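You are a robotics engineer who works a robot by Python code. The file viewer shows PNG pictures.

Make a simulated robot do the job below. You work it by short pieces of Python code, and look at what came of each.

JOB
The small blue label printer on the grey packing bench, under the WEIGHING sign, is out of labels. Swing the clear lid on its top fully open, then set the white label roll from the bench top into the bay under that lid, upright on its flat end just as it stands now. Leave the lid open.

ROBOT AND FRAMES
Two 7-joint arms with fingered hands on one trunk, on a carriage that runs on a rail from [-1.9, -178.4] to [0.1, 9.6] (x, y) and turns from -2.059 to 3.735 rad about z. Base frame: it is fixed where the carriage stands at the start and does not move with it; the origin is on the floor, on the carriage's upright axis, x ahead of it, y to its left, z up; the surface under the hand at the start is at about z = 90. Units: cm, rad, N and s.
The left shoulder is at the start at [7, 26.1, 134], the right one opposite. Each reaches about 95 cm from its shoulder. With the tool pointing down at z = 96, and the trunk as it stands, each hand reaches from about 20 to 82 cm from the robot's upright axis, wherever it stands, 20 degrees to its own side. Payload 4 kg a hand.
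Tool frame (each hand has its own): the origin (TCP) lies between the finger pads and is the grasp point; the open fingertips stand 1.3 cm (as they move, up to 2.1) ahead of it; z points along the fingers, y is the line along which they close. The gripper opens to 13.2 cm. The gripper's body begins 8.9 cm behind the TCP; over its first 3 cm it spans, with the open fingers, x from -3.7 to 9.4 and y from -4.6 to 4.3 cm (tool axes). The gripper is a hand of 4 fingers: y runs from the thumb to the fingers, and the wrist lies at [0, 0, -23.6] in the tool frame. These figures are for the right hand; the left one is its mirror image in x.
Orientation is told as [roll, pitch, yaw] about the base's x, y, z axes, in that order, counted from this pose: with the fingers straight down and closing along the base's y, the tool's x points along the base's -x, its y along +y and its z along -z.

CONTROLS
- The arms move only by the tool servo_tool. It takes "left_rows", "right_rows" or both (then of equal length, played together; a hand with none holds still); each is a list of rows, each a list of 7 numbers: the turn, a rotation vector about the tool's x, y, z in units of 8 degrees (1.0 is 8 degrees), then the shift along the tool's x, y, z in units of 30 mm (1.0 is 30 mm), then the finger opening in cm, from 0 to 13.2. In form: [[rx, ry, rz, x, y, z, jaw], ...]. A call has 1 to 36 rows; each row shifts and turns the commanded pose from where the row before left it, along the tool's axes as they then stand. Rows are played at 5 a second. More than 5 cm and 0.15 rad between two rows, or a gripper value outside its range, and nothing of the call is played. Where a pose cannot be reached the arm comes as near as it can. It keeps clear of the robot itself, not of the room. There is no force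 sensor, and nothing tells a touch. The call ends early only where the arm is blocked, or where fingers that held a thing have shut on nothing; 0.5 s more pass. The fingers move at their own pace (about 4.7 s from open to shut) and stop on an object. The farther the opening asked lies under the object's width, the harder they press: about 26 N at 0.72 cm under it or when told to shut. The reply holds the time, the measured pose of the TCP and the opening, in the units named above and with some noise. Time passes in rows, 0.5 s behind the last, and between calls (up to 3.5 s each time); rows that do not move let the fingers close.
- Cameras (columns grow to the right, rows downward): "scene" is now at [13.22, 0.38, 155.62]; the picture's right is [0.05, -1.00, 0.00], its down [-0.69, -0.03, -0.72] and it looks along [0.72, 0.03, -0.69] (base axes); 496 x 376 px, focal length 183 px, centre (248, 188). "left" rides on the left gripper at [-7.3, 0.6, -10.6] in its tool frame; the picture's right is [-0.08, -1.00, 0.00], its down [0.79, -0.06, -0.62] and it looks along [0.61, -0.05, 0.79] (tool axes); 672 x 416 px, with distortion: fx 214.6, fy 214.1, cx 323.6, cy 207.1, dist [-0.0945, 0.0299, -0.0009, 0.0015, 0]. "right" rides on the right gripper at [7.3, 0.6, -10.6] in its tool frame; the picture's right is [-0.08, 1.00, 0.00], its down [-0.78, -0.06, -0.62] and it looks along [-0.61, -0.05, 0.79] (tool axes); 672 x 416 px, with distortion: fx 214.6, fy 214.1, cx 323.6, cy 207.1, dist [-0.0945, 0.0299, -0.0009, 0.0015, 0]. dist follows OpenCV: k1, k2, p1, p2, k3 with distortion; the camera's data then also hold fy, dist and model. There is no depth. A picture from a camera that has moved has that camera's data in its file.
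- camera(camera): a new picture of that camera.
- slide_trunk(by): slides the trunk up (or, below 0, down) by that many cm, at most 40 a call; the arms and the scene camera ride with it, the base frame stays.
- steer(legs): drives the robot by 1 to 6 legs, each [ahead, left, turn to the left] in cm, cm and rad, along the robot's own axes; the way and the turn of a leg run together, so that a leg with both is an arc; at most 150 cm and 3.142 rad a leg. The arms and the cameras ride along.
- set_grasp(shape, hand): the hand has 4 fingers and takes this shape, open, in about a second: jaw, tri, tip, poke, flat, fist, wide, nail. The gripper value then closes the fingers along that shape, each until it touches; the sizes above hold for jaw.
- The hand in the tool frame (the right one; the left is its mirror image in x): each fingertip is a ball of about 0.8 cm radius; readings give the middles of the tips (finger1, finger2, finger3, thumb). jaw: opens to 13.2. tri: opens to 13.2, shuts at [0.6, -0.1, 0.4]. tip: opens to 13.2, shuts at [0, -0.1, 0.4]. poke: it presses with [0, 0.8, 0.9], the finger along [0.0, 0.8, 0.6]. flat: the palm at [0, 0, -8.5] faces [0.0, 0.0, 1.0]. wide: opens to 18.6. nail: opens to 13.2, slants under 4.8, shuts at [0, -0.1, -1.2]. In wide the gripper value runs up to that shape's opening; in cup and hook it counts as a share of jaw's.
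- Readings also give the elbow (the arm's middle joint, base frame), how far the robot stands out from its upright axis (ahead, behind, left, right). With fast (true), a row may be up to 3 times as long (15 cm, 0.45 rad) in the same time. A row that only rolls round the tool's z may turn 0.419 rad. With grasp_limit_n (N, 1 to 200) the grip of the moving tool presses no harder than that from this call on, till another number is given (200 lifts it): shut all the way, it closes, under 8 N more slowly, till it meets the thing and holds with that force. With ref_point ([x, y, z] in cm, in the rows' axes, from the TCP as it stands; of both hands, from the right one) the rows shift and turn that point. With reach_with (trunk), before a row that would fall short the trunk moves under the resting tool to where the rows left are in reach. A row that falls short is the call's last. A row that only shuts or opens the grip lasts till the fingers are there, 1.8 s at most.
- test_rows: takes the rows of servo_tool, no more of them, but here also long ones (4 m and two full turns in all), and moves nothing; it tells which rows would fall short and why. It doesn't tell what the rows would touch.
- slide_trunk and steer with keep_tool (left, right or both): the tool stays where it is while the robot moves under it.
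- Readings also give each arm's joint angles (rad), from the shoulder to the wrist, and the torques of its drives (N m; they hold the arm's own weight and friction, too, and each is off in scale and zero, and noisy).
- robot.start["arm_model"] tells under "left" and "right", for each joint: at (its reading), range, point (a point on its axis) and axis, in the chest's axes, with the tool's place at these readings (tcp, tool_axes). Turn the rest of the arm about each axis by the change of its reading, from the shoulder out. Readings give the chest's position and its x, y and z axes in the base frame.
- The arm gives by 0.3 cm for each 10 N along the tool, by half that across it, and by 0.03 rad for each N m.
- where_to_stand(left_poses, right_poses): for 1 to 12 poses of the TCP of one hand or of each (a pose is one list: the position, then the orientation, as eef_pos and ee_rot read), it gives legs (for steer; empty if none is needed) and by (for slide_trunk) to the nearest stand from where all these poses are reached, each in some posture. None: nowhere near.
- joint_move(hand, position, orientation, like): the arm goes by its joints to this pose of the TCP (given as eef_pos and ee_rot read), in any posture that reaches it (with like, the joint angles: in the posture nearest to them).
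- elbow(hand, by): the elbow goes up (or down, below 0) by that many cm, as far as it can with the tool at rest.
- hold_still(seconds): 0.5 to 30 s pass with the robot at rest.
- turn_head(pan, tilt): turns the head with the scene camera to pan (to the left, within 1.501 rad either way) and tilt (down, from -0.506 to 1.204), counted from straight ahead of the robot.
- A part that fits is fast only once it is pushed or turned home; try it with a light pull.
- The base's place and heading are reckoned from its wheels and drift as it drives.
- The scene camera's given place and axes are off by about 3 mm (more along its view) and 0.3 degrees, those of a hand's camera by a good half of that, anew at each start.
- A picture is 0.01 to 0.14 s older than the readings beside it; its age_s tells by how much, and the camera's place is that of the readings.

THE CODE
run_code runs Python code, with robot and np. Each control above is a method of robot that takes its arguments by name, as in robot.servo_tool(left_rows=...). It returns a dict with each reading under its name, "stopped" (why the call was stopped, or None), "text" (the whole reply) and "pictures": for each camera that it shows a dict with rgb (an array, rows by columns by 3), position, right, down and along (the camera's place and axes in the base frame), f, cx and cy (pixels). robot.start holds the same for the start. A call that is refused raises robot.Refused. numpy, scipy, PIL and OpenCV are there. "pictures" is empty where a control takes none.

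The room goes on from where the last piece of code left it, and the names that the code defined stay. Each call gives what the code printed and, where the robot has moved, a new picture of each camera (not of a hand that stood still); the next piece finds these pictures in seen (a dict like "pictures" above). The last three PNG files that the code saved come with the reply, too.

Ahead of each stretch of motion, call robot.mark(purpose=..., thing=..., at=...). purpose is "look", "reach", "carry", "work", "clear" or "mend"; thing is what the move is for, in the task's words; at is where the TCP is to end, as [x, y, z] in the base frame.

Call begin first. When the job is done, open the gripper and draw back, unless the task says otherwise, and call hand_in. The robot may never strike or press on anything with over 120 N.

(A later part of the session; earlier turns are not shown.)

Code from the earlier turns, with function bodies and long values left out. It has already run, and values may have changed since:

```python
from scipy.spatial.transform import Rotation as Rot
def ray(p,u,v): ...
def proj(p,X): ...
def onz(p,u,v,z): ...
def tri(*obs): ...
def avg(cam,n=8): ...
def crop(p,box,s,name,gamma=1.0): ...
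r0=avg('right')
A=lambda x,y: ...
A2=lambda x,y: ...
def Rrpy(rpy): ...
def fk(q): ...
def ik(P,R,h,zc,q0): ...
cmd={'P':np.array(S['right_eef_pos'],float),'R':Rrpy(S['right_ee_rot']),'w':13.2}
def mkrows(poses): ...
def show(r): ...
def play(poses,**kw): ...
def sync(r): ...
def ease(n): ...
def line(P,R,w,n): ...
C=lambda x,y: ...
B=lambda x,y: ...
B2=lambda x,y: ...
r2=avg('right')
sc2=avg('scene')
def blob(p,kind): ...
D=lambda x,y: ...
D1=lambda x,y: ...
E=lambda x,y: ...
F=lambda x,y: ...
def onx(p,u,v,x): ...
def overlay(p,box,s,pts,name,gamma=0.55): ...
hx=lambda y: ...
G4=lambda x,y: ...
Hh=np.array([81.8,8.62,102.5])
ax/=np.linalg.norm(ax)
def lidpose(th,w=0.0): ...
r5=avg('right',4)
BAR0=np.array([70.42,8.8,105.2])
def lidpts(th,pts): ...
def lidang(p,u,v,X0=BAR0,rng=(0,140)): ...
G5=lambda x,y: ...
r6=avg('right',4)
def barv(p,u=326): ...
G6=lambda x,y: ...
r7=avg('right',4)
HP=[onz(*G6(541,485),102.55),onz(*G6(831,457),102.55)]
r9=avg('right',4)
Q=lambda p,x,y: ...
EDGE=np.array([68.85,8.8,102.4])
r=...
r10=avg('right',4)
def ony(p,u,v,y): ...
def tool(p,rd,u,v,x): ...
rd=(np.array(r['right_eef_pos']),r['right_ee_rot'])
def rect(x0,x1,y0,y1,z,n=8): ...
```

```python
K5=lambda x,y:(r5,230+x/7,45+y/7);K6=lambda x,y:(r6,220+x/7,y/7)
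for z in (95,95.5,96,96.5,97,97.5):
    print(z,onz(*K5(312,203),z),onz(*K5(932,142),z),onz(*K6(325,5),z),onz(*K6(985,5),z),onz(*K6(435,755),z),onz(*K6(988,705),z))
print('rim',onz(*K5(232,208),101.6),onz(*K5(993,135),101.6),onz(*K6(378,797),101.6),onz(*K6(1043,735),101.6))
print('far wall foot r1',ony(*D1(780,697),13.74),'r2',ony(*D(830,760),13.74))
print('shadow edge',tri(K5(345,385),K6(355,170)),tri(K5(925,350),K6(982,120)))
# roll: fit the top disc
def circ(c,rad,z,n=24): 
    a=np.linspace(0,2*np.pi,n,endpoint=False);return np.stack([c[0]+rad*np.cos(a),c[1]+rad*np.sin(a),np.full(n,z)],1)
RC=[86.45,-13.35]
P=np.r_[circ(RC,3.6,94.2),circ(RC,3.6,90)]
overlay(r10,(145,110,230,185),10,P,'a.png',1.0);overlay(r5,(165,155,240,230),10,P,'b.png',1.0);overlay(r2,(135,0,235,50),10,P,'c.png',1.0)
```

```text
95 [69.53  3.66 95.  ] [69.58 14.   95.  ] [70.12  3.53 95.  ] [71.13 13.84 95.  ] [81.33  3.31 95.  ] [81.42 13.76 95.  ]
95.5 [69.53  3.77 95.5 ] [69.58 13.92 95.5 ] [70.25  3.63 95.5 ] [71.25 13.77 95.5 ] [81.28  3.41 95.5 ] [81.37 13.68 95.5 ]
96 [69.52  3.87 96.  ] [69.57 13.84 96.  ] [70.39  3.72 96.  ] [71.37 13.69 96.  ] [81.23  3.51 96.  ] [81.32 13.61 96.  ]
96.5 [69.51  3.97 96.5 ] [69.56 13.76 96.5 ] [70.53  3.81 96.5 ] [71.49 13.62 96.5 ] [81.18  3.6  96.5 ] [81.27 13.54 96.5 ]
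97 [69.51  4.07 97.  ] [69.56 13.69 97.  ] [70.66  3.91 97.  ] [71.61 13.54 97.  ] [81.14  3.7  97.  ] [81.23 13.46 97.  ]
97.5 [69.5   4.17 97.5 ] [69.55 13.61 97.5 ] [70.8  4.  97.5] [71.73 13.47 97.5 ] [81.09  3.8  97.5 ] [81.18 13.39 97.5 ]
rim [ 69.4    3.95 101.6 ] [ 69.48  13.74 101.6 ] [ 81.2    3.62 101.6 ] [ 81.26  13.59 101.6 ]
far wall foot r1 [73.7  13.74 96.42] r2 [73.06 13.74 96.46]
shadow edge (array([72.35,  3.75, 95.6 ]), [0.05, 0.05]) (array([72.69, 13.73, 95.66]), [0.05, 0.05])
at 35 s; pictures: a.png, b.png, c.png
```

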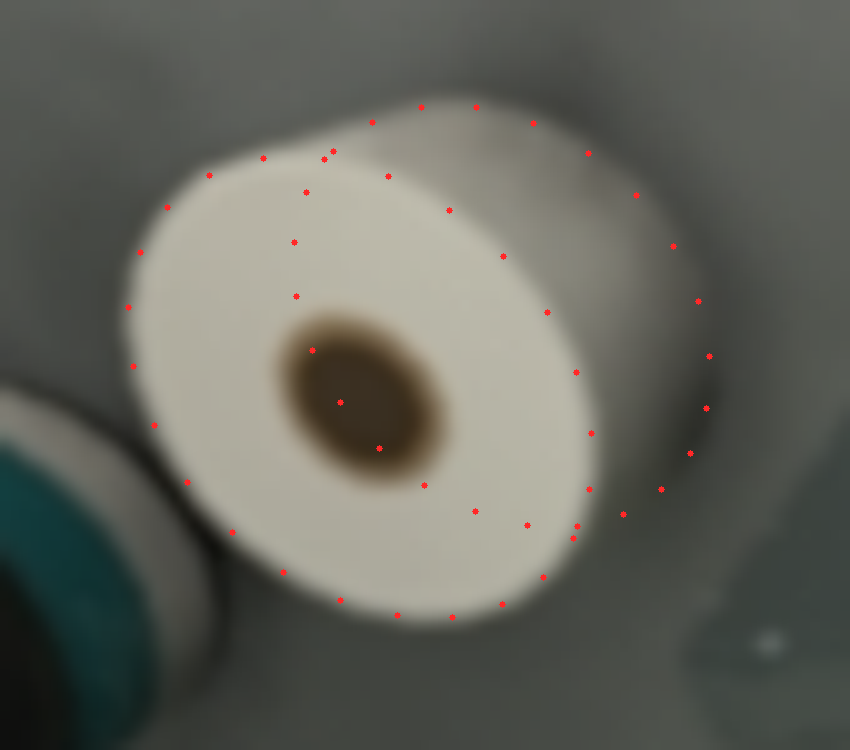

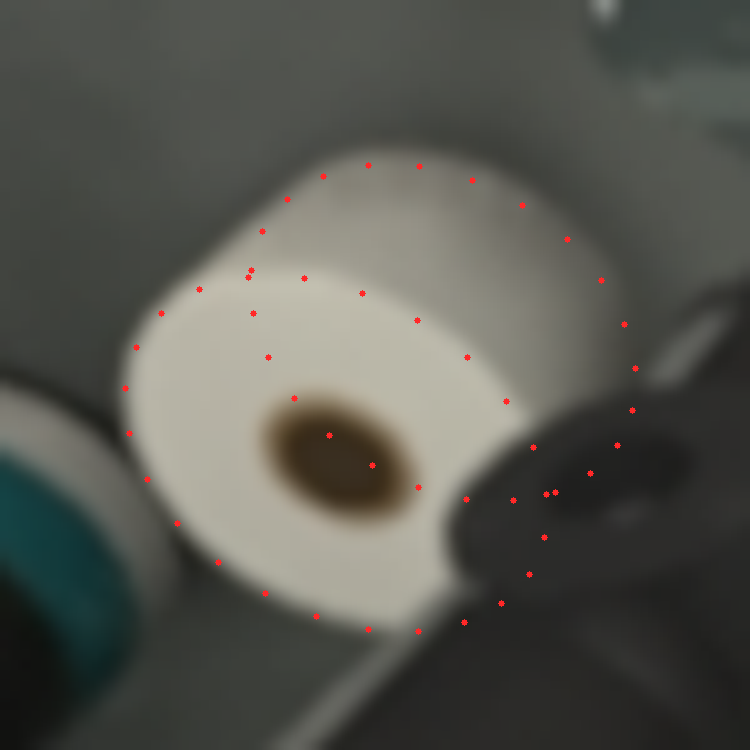

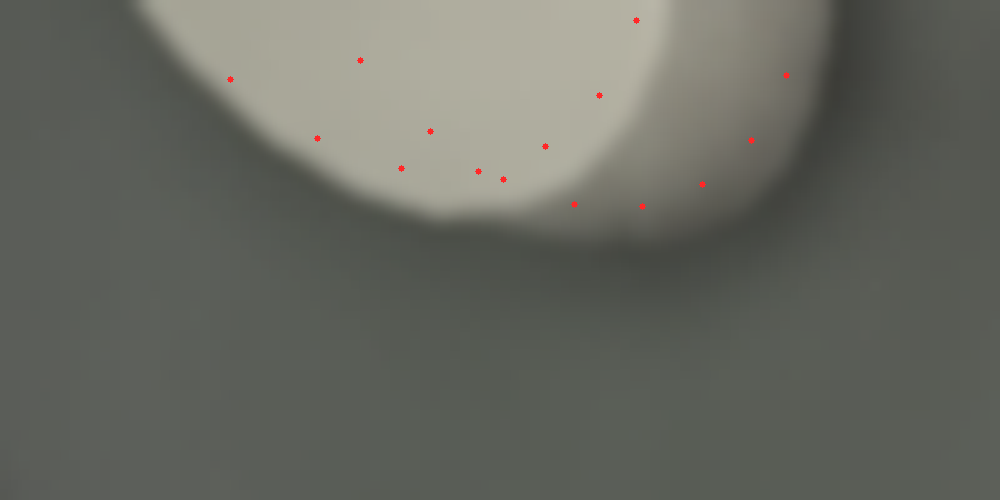

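```python
from scipy.interpolate import CubicSpline
print('jar1 top',tri(A(942,190),(r0,317.5,228.5),(r6,92,203)))
def boxd(P,lo_,hi_):
    d=np.maximum(np.array(lo_)-P,P-np.array(hi_));return np.linalg.norm(np.maximum(d,0),axis=1)+np.minimum(d.max(1),0)
def world(P):
    L=Hh+Rot.from_rotvec(-ax*np.radians(100)).apply(P-Hh)
    return dict(front=boxd(P,[68.7,3.2,90],[69.47,14.4,101.7]),back=boxd(P,[81.15,3.1,90],[81.9,14.3,101.7]),
      right=boxd(P,[68.7,3.1,90],[81.9,3.85,101.7]),left=boxd(P,[68.7,13.65,90],[81.9,14.4,101.7]),
      head=boxd(P,[58.3,-.5,90],[68.7,18.2,101.4]),base=boxd(P,[58,-.6,90],[82,18.2,96.2]),
      lid=boxd(L,[68.8,3.1,101.8],[81.8,14.3,102.45]),handle=boxd(L,[70,4.7,102.4],[70.9,12.8,105.6]),jars=boxd(P,[86.5,-50,90],[94.5,-19.8,101.5]))
def hand(w,w1,idle):
    pts=[]
    def fing(x,s,w,extra=0):
        t=w/2+.8;k=(t-4.6)
        J=np.array([[x,s*t-0.12,.45],[x,s*(5.2+.72*k),-1.8],[x,s*(5.7+extra+.42*k),-4.7],[x,s*3.2,-8.7]])
        return np.concatenate([np.linspace(J[i],J[i+1],6) for i in range(3)])
    pts=[fing(0,-1,w,.45),fing(0,1,w),fing(2.3,1,w1)]
    for tip in idle: pts.append(np.linspace([-2.3,*tip],[-2.3,3.6,-8.7],12))
    return np.concatenate(pts)
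def clear(P,R,Hp):
    d=world(np.array(P)+Hp@R.T);return {k:round(float(v.min()-0.92),2) for k,v in d.items()}
Hop=hand(7.9,7.9,[(10.25,-1.15),(8.15,.3)])
res=[]
for yaw in range(35,65,3):
    for x in np.arange(75,76.8,.15):
        for y in np.arange(8.2,9.6,.15):
            c=clear([x,y,100.1],Rrpy([0,0,np.radians(yaw)]),Hop);res.append((min(c.values()),yaw,round(x,2),round(y,2),c))
res.sort(key=lambda t:-t[0])
for t in res[:5]: print(t)
def path(wps,R1,w,n,rs=(0,1)):
    W=np.array([cmd['P']]+wps,float);d=np.r_[0,np.cumsum(np.linalg.norm(np.diff(W,axis=0),axis=1))];cs=CubicSpline(d/d[-1],W,bc_type='natural')
    rv=Rot.from_matrix(cmd['R'].T@R1).as_rotvec()
    return [(cs(s),cmd['R']@Rot.from_rotvec(rv*np.clip((s-rs[0])/(rs[1]-rs[0]),0,1)).as_matrix(),w(s) if callable(w) else w) for s in ease(n)]
RP=Rrpy([0,0,np.radians(68)])
ps=path([[85.5,8.0,117.7],[85.3,1,119.3],[85.5,-8,116.5],[86.2,-12.0,108],[86.4,-12.4,100]],RP,lambda s:13.2 if s<.15 else 10,20,(0.1,0.95))
for P,R,w in ps:
    c=clear(P,R,hand(13.2,13.2,[(10.25,-1.15)]));k=min(c,key=c.get);print(P,k,c[k])
print(np.abs(np.array(mkrows(ps))).max(0));print(robot.test_rows(right_rows=mkrows(ps))['text'])
```

```text
jar1 top (array([ 89.39, -23.4 , 103.17]), [0.52, 0.42, 0.51])
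(0.13, 44, np.float64(75.9), np.float64(8.8), {'front': 0.19, 'back': 0.66, 'right': 0.23, 'left': 0.13, 'head': 0.81, 'base': 2.53, 'lid': 0.29, 'handle': 6.09, 'jars': 24.23})
(0.13, 44, np.float64(76.05), np.float64(8.8), {'front': 0.33, 'back': 0.51, 'right': 0.23, 'left': 0.13, 'head': 0.96, 'base': 2.53, 'lid': 0.14, 'handle': 5.98, 'jars': 24.2})
(0.07, 44, np.float64(75.9), np.float64(8.65), {'front': 0.19, 'back': 0.66, 'right': 0.08, 'left': 0.07, 'head': 0.81, 'base': 2.53, 'lid': 0.29, 'handle': 6.09, 'jars': 24.09})
(0.07, 44, np.float64(76.05), np.float64(8.65), {'front': 0.33, 'back': 0.51, 'right': 0.08, 'left': 0.07, 'head': 0.96, 'base': 2.53, 'lid': 0.14, 'handle': 5.98, 'jars': 24.05})
(0.07, 47, np.float64(75.9), np.float64(8.95), {'front': 0.08, 'back': 0.46, 'right': 0.57, 'left': 0.17, 'head': 0.35, 'base': 2.53, 'lid': 0.07, 'handle': 6.01, 'jars': 24.54})
[ 85.51   8.71 114.89] lid 0.96
[ 85.51   8.57 116.12] lid 0.9
[ 85.5    8.15 117.45] lid 1.31
[ 85.47   7.13 118.53] lid 2.02
[ 85.41   5.37 119.17] lid 2.53
[ 85.34   3.   119.37] lid 2.67
[ 85.29   0.34 119.25] lid 2.57
[ 85.28  -2.28 118.94] lid 2.38
[ 85.32  -4.72 118.34] lid 2.21
[ 85.42  -6.88 117.34] lid 2.47
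[ 85.57  -8.67 115.83] lid 2.36
[ 85.76 -10.06 113.85] lid 3.7
[ 85.95 -11.06 111.61] lid 5.13
[ 86.12 -11.74 109.31] lid 6.32
[ 86.24 -12.13 107.13] jars 5.29
[ 86.31 -12.33 105.17] jars 4.04
[ 86.35 -12.4  103.45] jars 3.5
[ 86.38 -12.42 101.99] jars 3.61
[ 86.39 -12.41 100.83] jars 3.65
[ 86.4 -12.4 100. ] jars 3.66
[ 0.04  0.06  0.67  0.27  0.87  0.77 13.2 ]
every row is in reach
right fingertips at the last pose, as now bent (base frame): [[77.5, -11.3, 100.0], [82.3, -10.8, 99.4], [79.2, -7.1, 100.0], [91.0, -14.3, 99.6]]
at 35 s; pictures: scene
```

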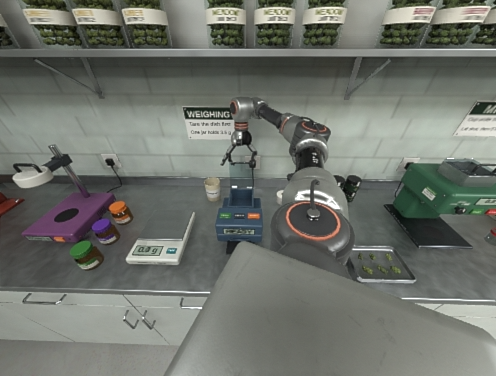

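```python
robot.mark(purpose='clear',thing='handle of the clear lid',at=[float(v) for v in cmd['P']])
try:
    r=robot.set_grasp(shape='tri',hand='right');show(r)
except robot.Refused as e:
    print('refused',e)
    r=play([lidpose(100,13.2)]);r=robot.set_grasp(shape='tri',hand='right');show(r)
r11=avg('right',3)
overlay(r11,(150,0,510,270),3,HP+[lidpts(101.5,BAR0),lidpts(99.9,EDGE)],'a.png')
if r['right_width']>12:
    robot.mark(purpose='reach',thing='white label roll',at=[86.4,-12.4,94.4])
    r=play(ps)
    r12=avg('right',4)
    overlay(r12,(170,40,480,270),4,np.r_[circ([86.2,-12.8],3.6,94.9),circ([86.2,-12.8],3.6,90.4)],'b.png',0.9)
```

```text
stopped None t 35.8
  right_eef_pos [85.52, 8.81, 114.01]
  right_ee_rot [0.004, 0.113, -0.013]
  right_width 13.08
  right_fingertips [[2.34, 7.51, 0.53], [0.02, 7.09, 0.59], [-2.31, 9.55, -0.63], [-0.01, -7.27, 0.37]]
  right_joint angles [1.513, 1.503, -1.384, 0.935, -1.581, 1.763, 2.197]
  right_joint torques [5.98, 2.12, 8.06, 2.66, 1.28, 0.18, 0.14]
  right_elbow [63.0, -12.9, 133.73]
  robot x, y, heading [0.17, 0.05, 1.177]
  chest position [0.08, -0.07, 133.66]
stopped None t 40.2
  right_eef_pos [86.33, -12.41, 99.8]
  right_ee_rot [0.001, -0.002, 1.184]
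  right_width 10.14
  right_fingertips [[2.34, 5.85, 0.52], [0.03, 5.78, 0.53], [-2.26, 10.05, -1.02], [0.04, -5.95, 0.43]]
  right_joint angles [1.669, 1.887, -1.943, 1.033, -1.449, 1.316, 0.698]
  right_joint torques [-0.31, -2.04, 8.53, 0.79, 1.04, 0.13, 0.2]
  right_elbow [57.1, -25.23, 131.61]
  robot x, y, heading [0.17, 0.05, 1.177]
  chest position [-0.02, 0.05, 133.48]
  cmd [ 86.4 -12.4 100. ]
at 40 s; pictures: scene, right, a.png, b.png
```

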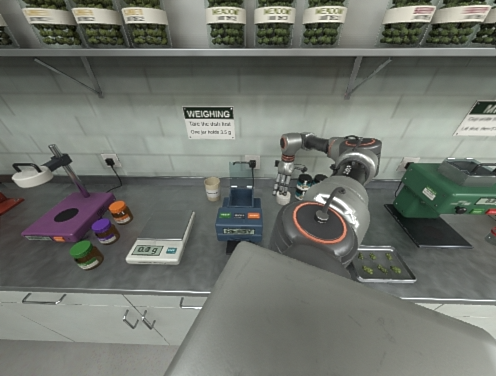

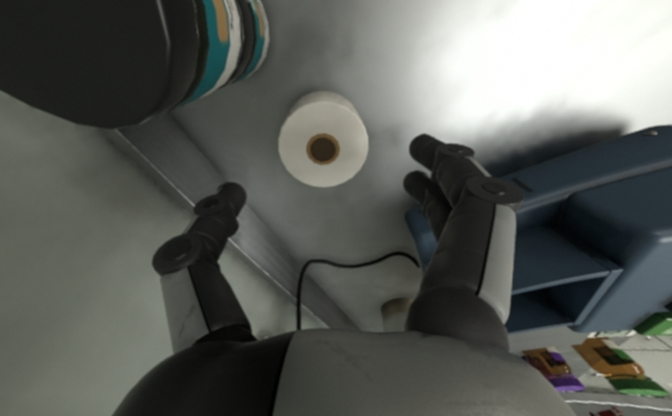

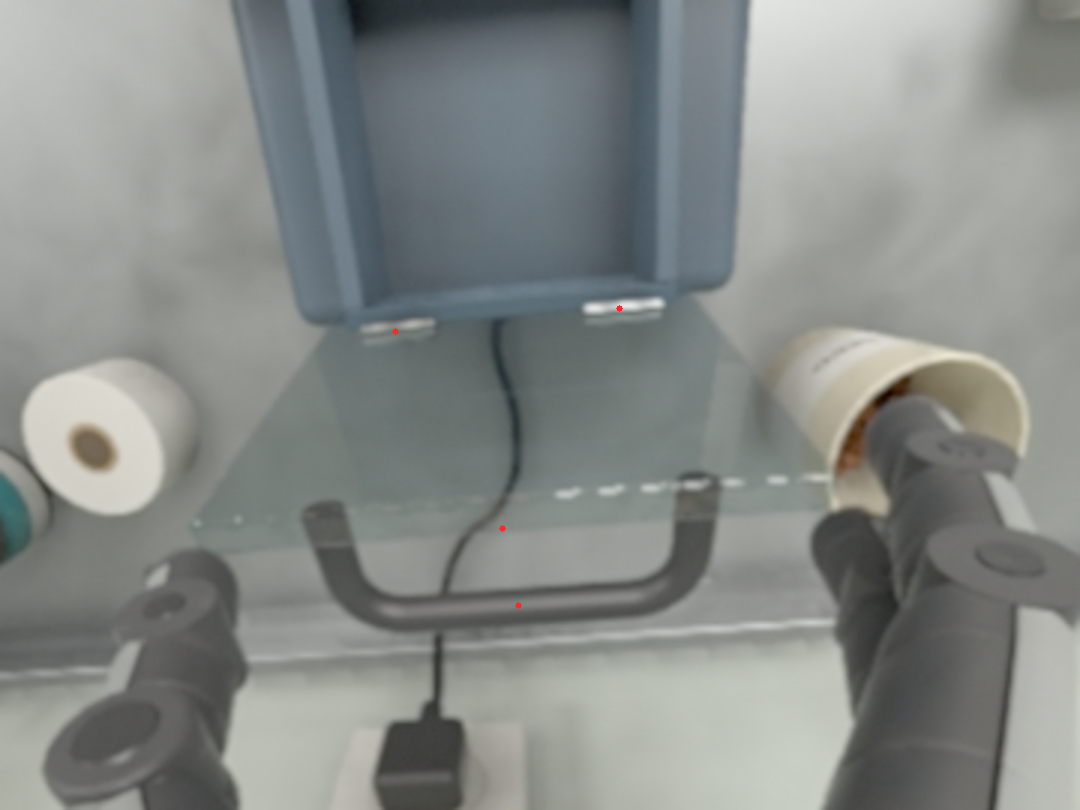

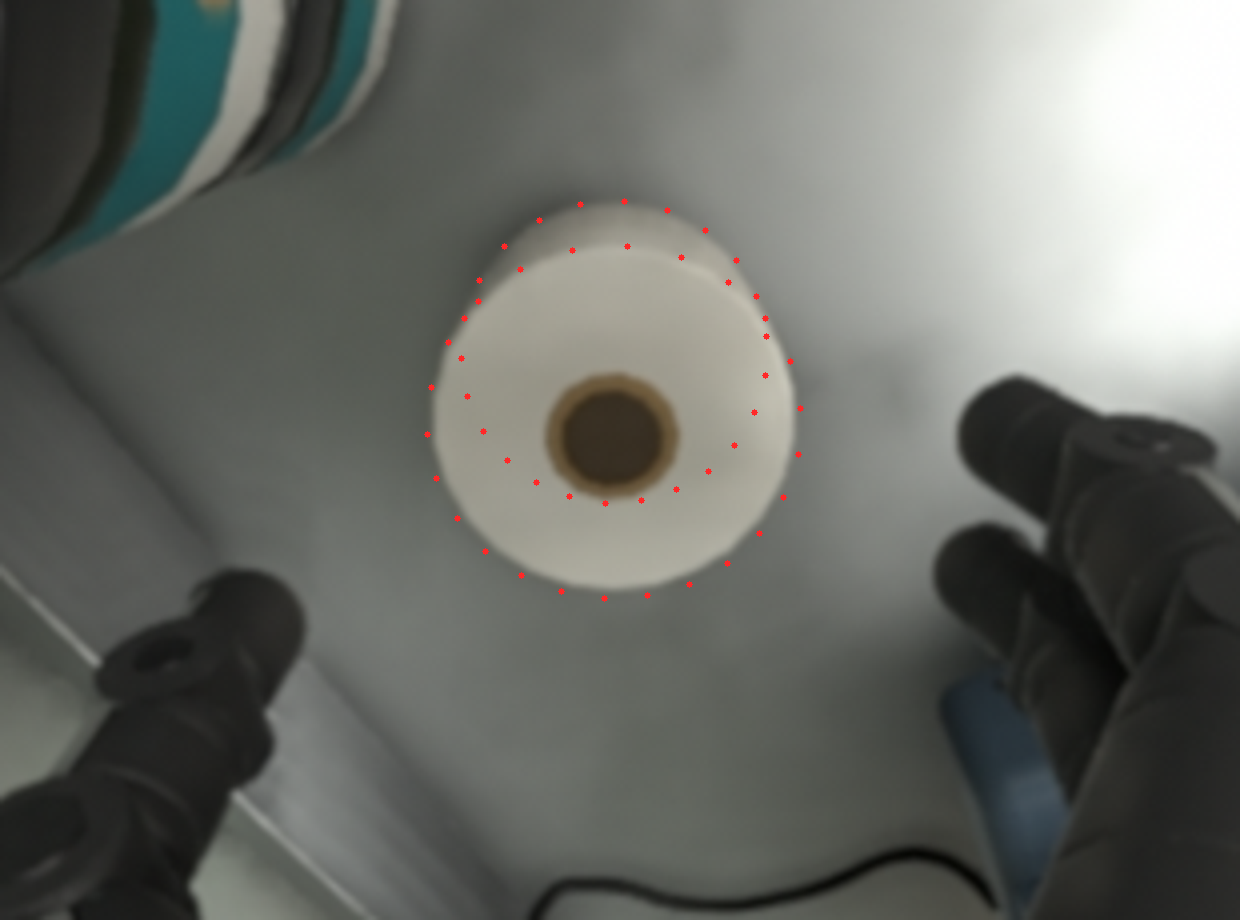

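```python
X,e=tri(Q(r6,140,622),Q(r9,112,577),G5(43,803),(r12,170+612/4,40+436/4),(r12,170+612/4,40+436/4),(r12,170+612/4,40+436/4));print(X,e)
print('dia',np.linalg.norm(onz(r12,170+432/4,40+420/4,X[2])-onz(r12,170+796/4,40+420/4,X[2])))
print('jar rim',[onz(r12,u,v,103.2) for u,v in [(0,88),(60,118),(120,125),(160,95),(170,40)]])
c=onz(r12,170+612/4,40+436/4,X[2])
GP=np.array([c[0],c[1],X[2]-0.95])-RP@np.array([0.5,-0.1,0.45]);print(GP,'camera at',GP+RP@np.array([7.3,.6,-10.6]))
assert np.linalg.norm(GP-[86.4,-12.4,94.3])<0.8
robot.mark(purpose='reach',thing='white label roll',at=[float(v) for v in GP])
GP2=GP+[0,0,0.12]
r=play(line(GP2,RP,9.0,5)+[(GP2,RP,0.0)],grasp_limit_n=8)
r13=avg('right',4);rg=r
overlay(r13,(170,70,480,300),4,np.r_[circ(c,3.55,X[2])],'b.png',0.8)
```

```text
[ 86.22 -12.92  94.74] [0.07, 0.19, 0.2, 0.03, 0.03, 0.03]
dia 7.005980414742867
jar rim [array([ 92.66, -22.39, 103.2 ]), array([ 92.2 , -21.31, 103.2 ]), array([ 90.56, -20.23, 103.2 ]), array([ 88.44, -20.19, 103.2 ]), array([ 86.97, -21.02, 103.2 ])]
[ 86.3  -12.4   94.24] camera at [ 83.   -18.94 104.84]
stopped None t 43.8
  right_eef_pos [86.09, -12.44, 94.32]
  right_ee_rot [0.001, -0.003, 1.184]
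  right_width 6.38
  right_fingertips [[2.28, 3.66, 0.47], [-0.1, 3.82, 0.51], [-2.36, 9.18, -0.39], [-0.04, -4.53, 0.34]]
  right_joint angles [1.751, 1.845, -2.204, 0.981, -1.34, 1.164, 0.667]
  right_joint torques [0.58, -5.87, 7.34, 0.51, 1.13, 0.08, 0.18]
  right_elbow [57.7, -24.71, 130.33]
  robot x, y, heading [0.17, 0.05, 1.177]
  chest position [-0.03, 0.04, 133.52]
  cmd [ 86.3  -12.4   94.36]
at 44 s; pictures: scene, right, b.png
```

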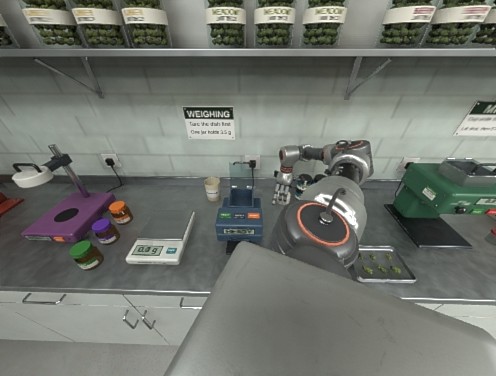

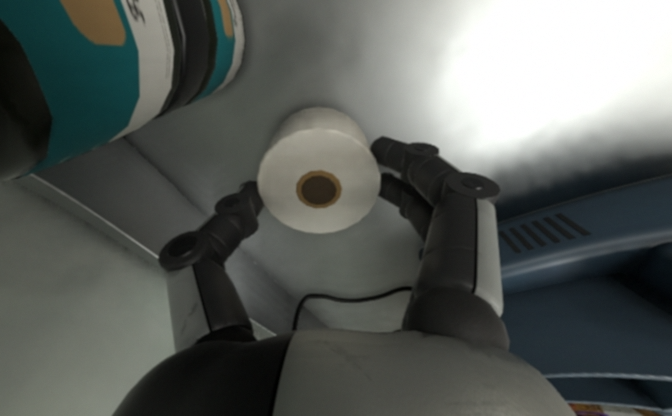

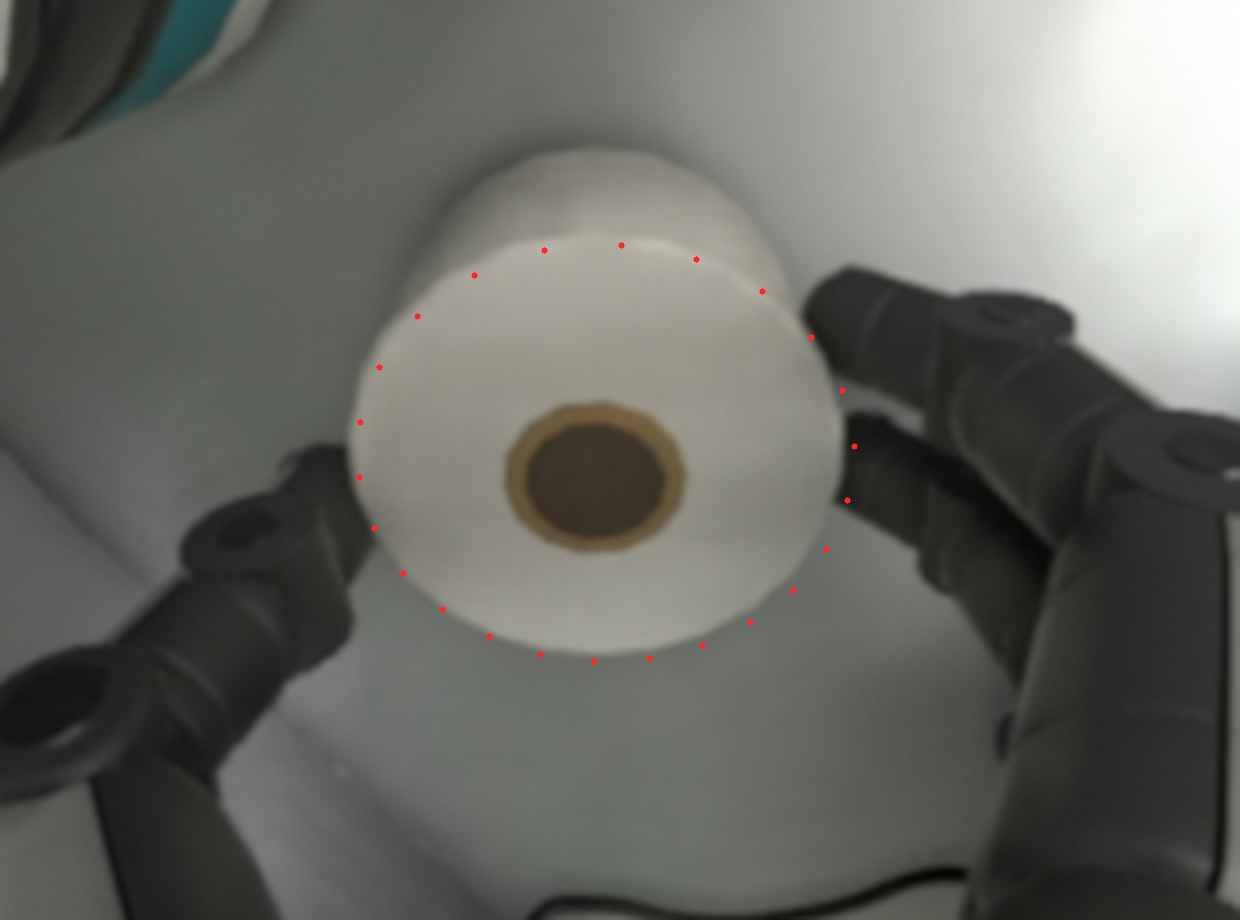

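```python
ct=onz(r13,170+595/4,70+478/4,94.74);print('top centre',ct,'in tool',RP.T@(ct-rg['right_eef_pos']))
for z in (89.8,90.1,90.4,90.7): print(z,np.linalg.norm((onz(r13,170+600/4,70+147/4,z)-ct)[:2]),np.linalg.norm((onz(r12,170+612/4,40+202/4,z)-c)[:2]))
RB=Rrpy([0,0,np.radians(45)])
ps=path([[86.0,-12.2,99],[82,-9.5,106.5],[77,-2,109],[75.8,5,108.8],[75.85,8.85,107.3]],RB,0.0,18,(0.15,0.9))
Hc=np.r_[hand(7,6,[(10.25,-1.15),(7.8,.4)]),circ([.65,-.35],2.65,3.2)]
m=9
for P,R,w in ps:
    cc=clear(P,R,Hc);k=min(cc,key=cc.get);print(P,k,cc[k]);m=min(m,cc[k])
t=robot.test_rows(right_rows=mkrows(ps));print(t['text'])
if m>1 and t['text'].startswith('every'):
    robot.mark(purpose='carry',thing='white label roll',at=[75.85,8.85,100.2])
    r=play(ps)
    r14=avg('right',4)
    overlay(r14,(150,20,510,290),4,rect(69.47,81.2,3.82,13.67,101.6),'a.png',0.55)
```

```text
top centre [ 86.25 -13.14  94.74] in tool [ 0.58 -0.41 -0.42]
89.8 3.35867239753434 3.3955505622275
90.1 3.426827768765714 3.4429710885898825
90.4 3.4949865807135487 3.4903916434930684
90.7 3.563148635927362 3.537812225789393
[ 86.29 -12.38  95.22] jars 3.14
[ 86.27 -12.35  96.45] jars 3.17
[ 86.15 -12.28  97.99] jars 3.24
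[ 85.82 -12.11  99.79] jars 3.42
[ 85.15 -11.77 101.77] jars 3.85
[ 84.15 -11.17 103.76] jars 4.66
[ 82.86 -10.24 105.58] jars 6.04
[ 81.39  -8.91 107.02] right 6.89
[ 79.88  -7.15 107.99] right 6.25
[ 78.48  -5.09 108.57] right 5.81
[ 77.33  -2.84 108.91] lid 4.36
[ 76.54  -0.54 109.13] lid 3.2
[ 76.08   1.68 109.2 ] lid 2.48
[ 75.86   3.71 109.05] lid 2.32
[ 75.79   5.47 108.67] lid 2.21
[ 75.79   6.92 108.15] lid 1.85
[ 75.82   8.06 107.66] lid 1.73
[ 75.85   8.85 107.3 ] lid 1.65
every row is in reach
right fingertips at the last pose, as now bent (base frame): [[71.7, 9.7, 106.8], [73.1, 11.5, 106.8], [71.0, 16.9, 107.7], [79.1, 5.6, 107.0]]
stopped None t 47.8
  right_eef_pos [75.74, 9.01, 107.06]
  right_ee_rot [0.006, 0.004, 0.788]
  right_width 6.38
  right_fingertips [[2.28, 3.66, 0.47], [-0.1, 3.82, 0.51], [-2.31, 8.21, 0.22], [-0.04, -4.53, 0.34]]
  right_joint angles [1.581, 1.721, -1.663, 1.524, -1.566, 1.491, 1.761]
  right_joint torques [4.24, 0.63, 9.86, 2.47, 1.11, 0.02, 0.1]
  right_elbow [60.34, -20.19, 133.44]
  robot x, y, heading [0.17, 0.05, 1.177]
  chest position [0.02, 0.0, 133.65]
  cmd [ 75.85   8.85 107.3 ]
at 48 s; pictures: scene, right, a.png
```

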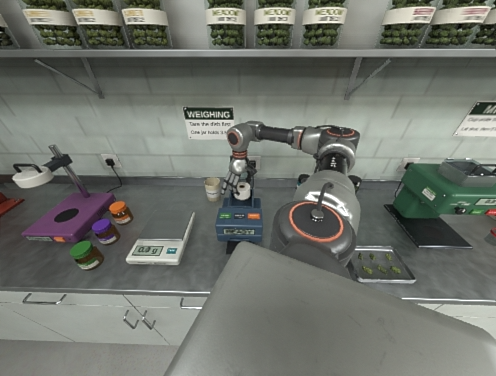

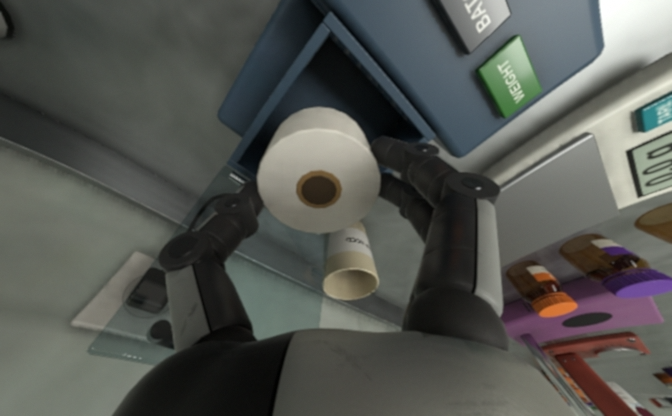

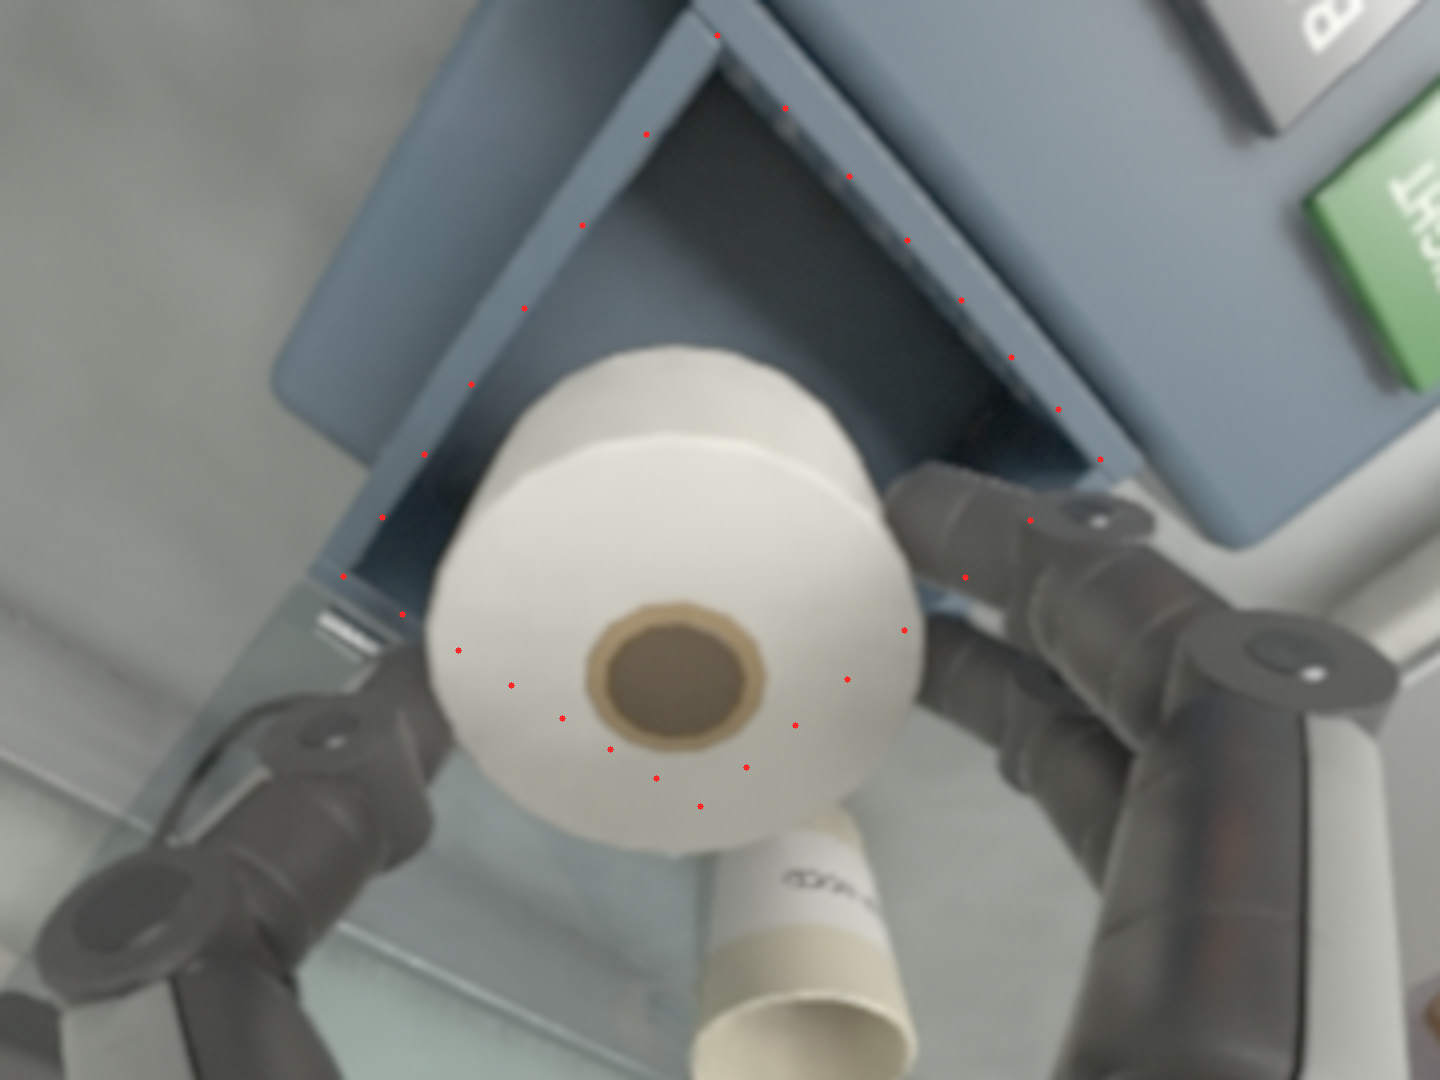

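```python
W=lambda x,y:(r14,150+x/4,20+y/4)
print('floor corner',ony(*W(962,442),13.72),'rim',onz(*W(722,50),101.6),onz(*W(1097,466),101.6),onz(*W(352,568),101.6))
def core(p):
    a=np.asarray(p['rgb'],float)[150:230,280:360];m=a[...,2]<0.55*np.median(a[...,2]);yy,xx=np.nonzero(m)
    return round(xx.mean()+280,2),round(yy.mean()+150,2),int(m.sum())
print(core(r13),core(r14))
r=play(line([75.8,8.95,100.2],RB,0.0,8))
r15=avg('right',4);print(core(r15))
crop(r15,(130,20,530,300),3,'a.png',0.5)
```

```text
floor corner [71.26 13.72 96.42] rim [ 69.56   3.99 101.6 ] [ 69.6   13.73 101.6 ] [ 80.92   3.87 101.6 ]
(np.float64(318.22), np.float64(189.0), 1277) (np.float64(318.63), np.float64(190.08), 1153)
stopped None t 49.8
  right_eef_pos [75.77, 8.88, 100.26]
  right_ee_rot [0.006, 0.002, 0.788]
  right_width 6.38
  right_fingertips [[2.28, 3.66, 0.47], [-0.1, 3.82, 0.51], [-2.31, 8.21, 0.22], [-0.04, -4.53, 0.34]]
  right_joint angles [1.477, 1.686, -1.77, 1.487, -1.531, 1.281, 1.751]
  right_joint torques [3.69, 3.16, 9.0, 1.89, 1.3, 0.09, 0.13]
  right_elbow [60.69, -19.19, 133.27]
  robot x, y, heading [0.17, 0.05, 1.177]
  chest position [-0.02, -0.03, 133.66]
  cmd [ 75.8    8.95 100.2 ]
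(np.float64(318.45), np.float64(193.19), 1346)
at 50 s; pictures: scene, right, a.png
```

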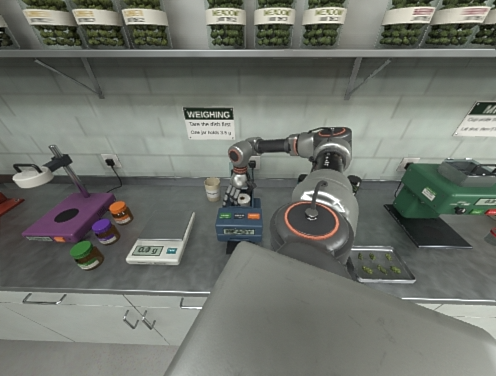

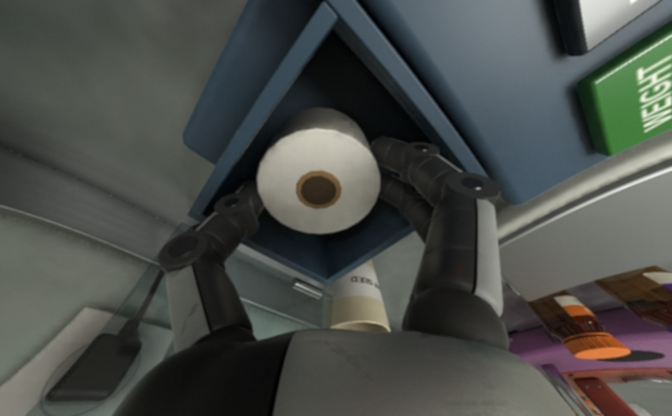

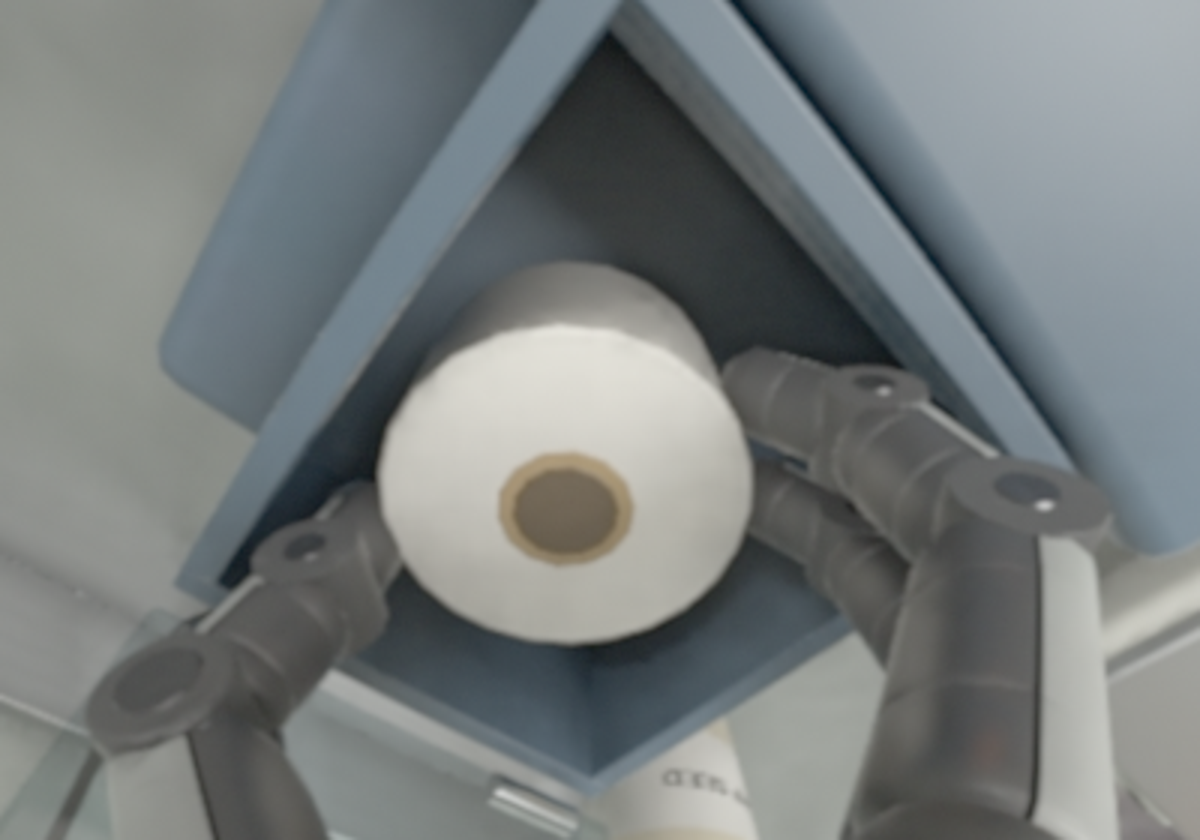

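```python
robot.mark(purpose='clear',thing='white label roll',at=[68,3,121])
P1=cmd['P']+RB@np.array([0,-0.15,0])
r=play([(cmd['P'].copy(),RB,7.9),(P1,RB,7.9)])
r16=avg('right',4)
crop(r16,(130,20,530,300),3,'a.png',0.5)
```

```text
stopped None t 51.5
  right_eef_pos [75.92, 8.84, 100.12]
  right_ee_rot [0.006, 0.002, 0.788]
  right_width 7.92
  right_fingertips [[2.32, 4.86, 0.48], [0.02, 4.73, 0.52], [-2.35, 10.13, -1.1], [0.02, -4.87, 0.25]]
  right_joint angles [1.475, 1.684, -1.772, 1.484, -1.529, 1.278, 1.749]
  right_joint torques [4.84, 2.55, 10.08, 1.87, 0.97, 0.09, 0.14]
  right_elbow [60.7, -19.35, 133.17]
  robot x, y, heading [0.17, 0.05, 1.177]
  chest position [-0.02, -0.02, 133.66]
  cmd [ 75.91   8.84 100.2 ]
at 52 s; pictures: scene, right, a.png
```

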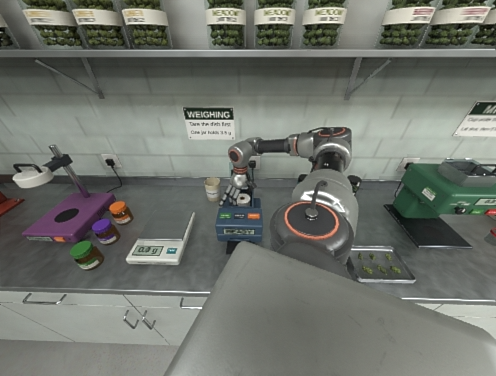

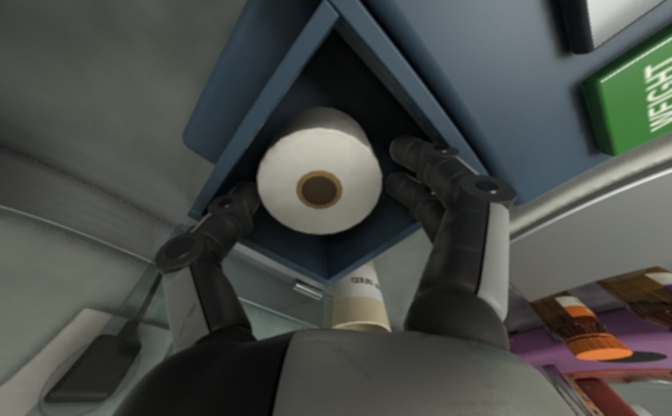

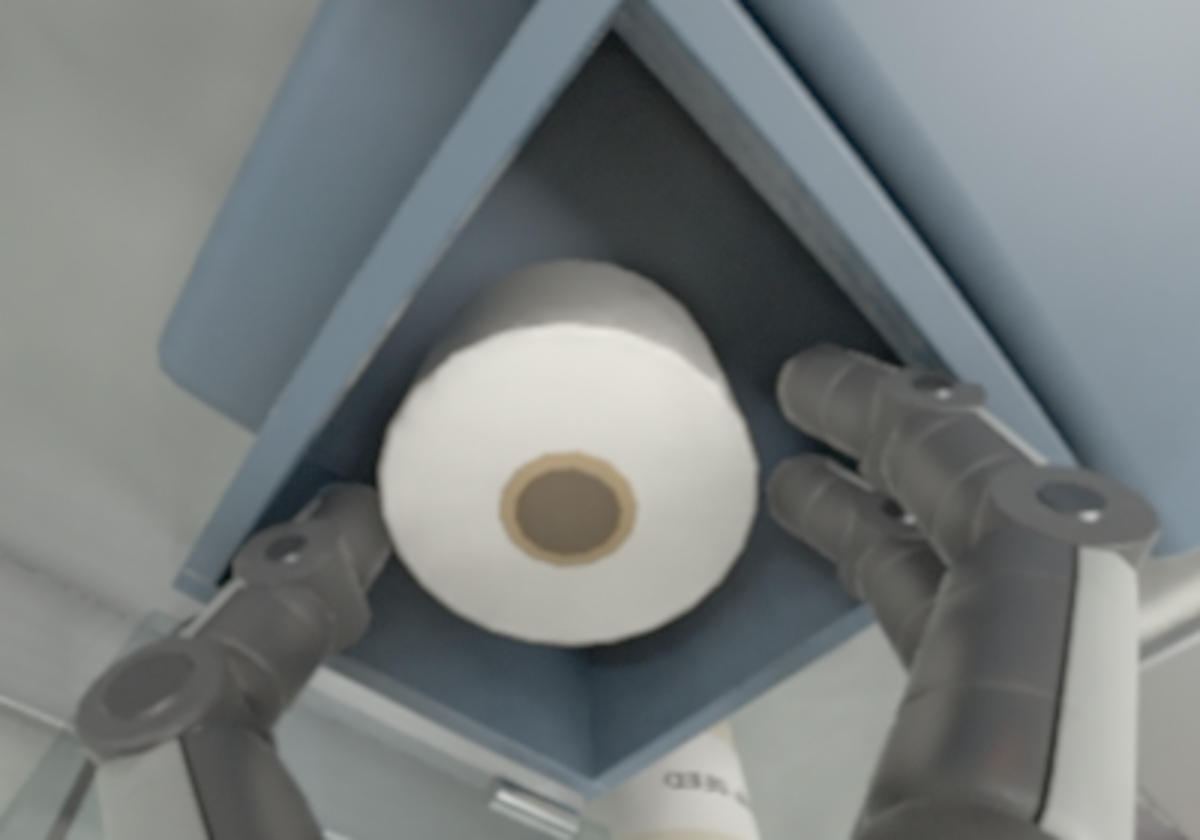

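```python
ps=path([[75.9,8.84,102.5],[75.7,8.84,105.5],[73.5,8.6,112.5],[68,8,120]],RB,lambda s:7.9 if s<.5 else 13.2,12)
for P,R,w in ps:
    cc=clear(P,R,hand(w,w,[(10.25,-1.15)]));k=min(cc,key=cc.get);print(P,w,k,cc[k])
t=robot.test_rows(right_rows=mkrows(ps));print(t['text'])
if t['text'].startswith('every'):
    robot.mark(purpose='clear',thing='white label roll',at=[68,8,120])
    r=play(ps)
    r17=avg('right',4);sc9=avg('scene',6)
    LP=lidpts(100,[[68.85,3.25,102.4],[68.95,14.3,102.4],[70.42,8.8,105.3]])
    overlay(r17,(170,30,470,280),4,np.r_[rect(69.5,81.1,3.9,13.7,101.6,2),LP],'a.png',0.6)
    crop(sc9,(170,110,330,260),7,'b.png',0.7)
    crop(sc2,(170,110,330,260),7,'c.png',0.7)
```

```text
[ 75.91   8.84 101.12] 7.9 front 0.37
[ 75.9    8.84 102.54] 7.9 lid 0.64
[ 75.82   8.84 104.35] 7.9 lid 1.03
[ 75.56   8.83 106.45] 7.9 lid 1.66
[ 75.02   8.78 108.71] 7.9 lid 2.57
[ 74.21   8.68 110.99] 13.2 lid 1.95
[ 73.14   8.56 113.15] 13.2 lid 3.37
[ 71.92   8.42 115.1 ] 13.2 lid 4.92
[ 70.66   8.29 116.79] 13.2 lid 6.45
[ 69.52   8.16 118.21] 13.2 lid 7.86
[ 68.6    8.06 119.3 ] 13.2 lid 9.08
[ 68.   8. 120.] 13.2 lid 9.9
every row is in reach
right fingertips at the last pose, as now bent (base frame): [[63.0, 9.7, 119.5], [64.7, 11.3, 119.5], [62.5, 16.7, 121.0], [71.5, 4.5, 119.7]]
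stopped None t 54.4
  right_eef_pos [68.04, 7.9, 119.9]
  right_ee_rot [0.004, -0.001, 0.788]
  right_width 13.2
  right_fingertips [[2.3, 7.35, 0.57], [-0.05, 7.44, 0.53], [-2.35, 10.13, -1.1], [0.03, -7.6, 0.43]]
  right_joint angles [1.707, 1.787, -1.395, 1.78, -1.531, 1.876, 1.957]
  right_joint torques [2.23, -3.38, 9.02, 1.38, 1.28, 0.16, 0.17]
  right_elbow [59.16, -22.52, 133.53]
  robot x, y, heading [0.17, 0.05, 1.177]
  chest position [-0.08, 0.09, 133.51]
  cmd [ 68.   8. 120.]
at 54 s; pictures: scene, right, a.png, b.png, c.png
```

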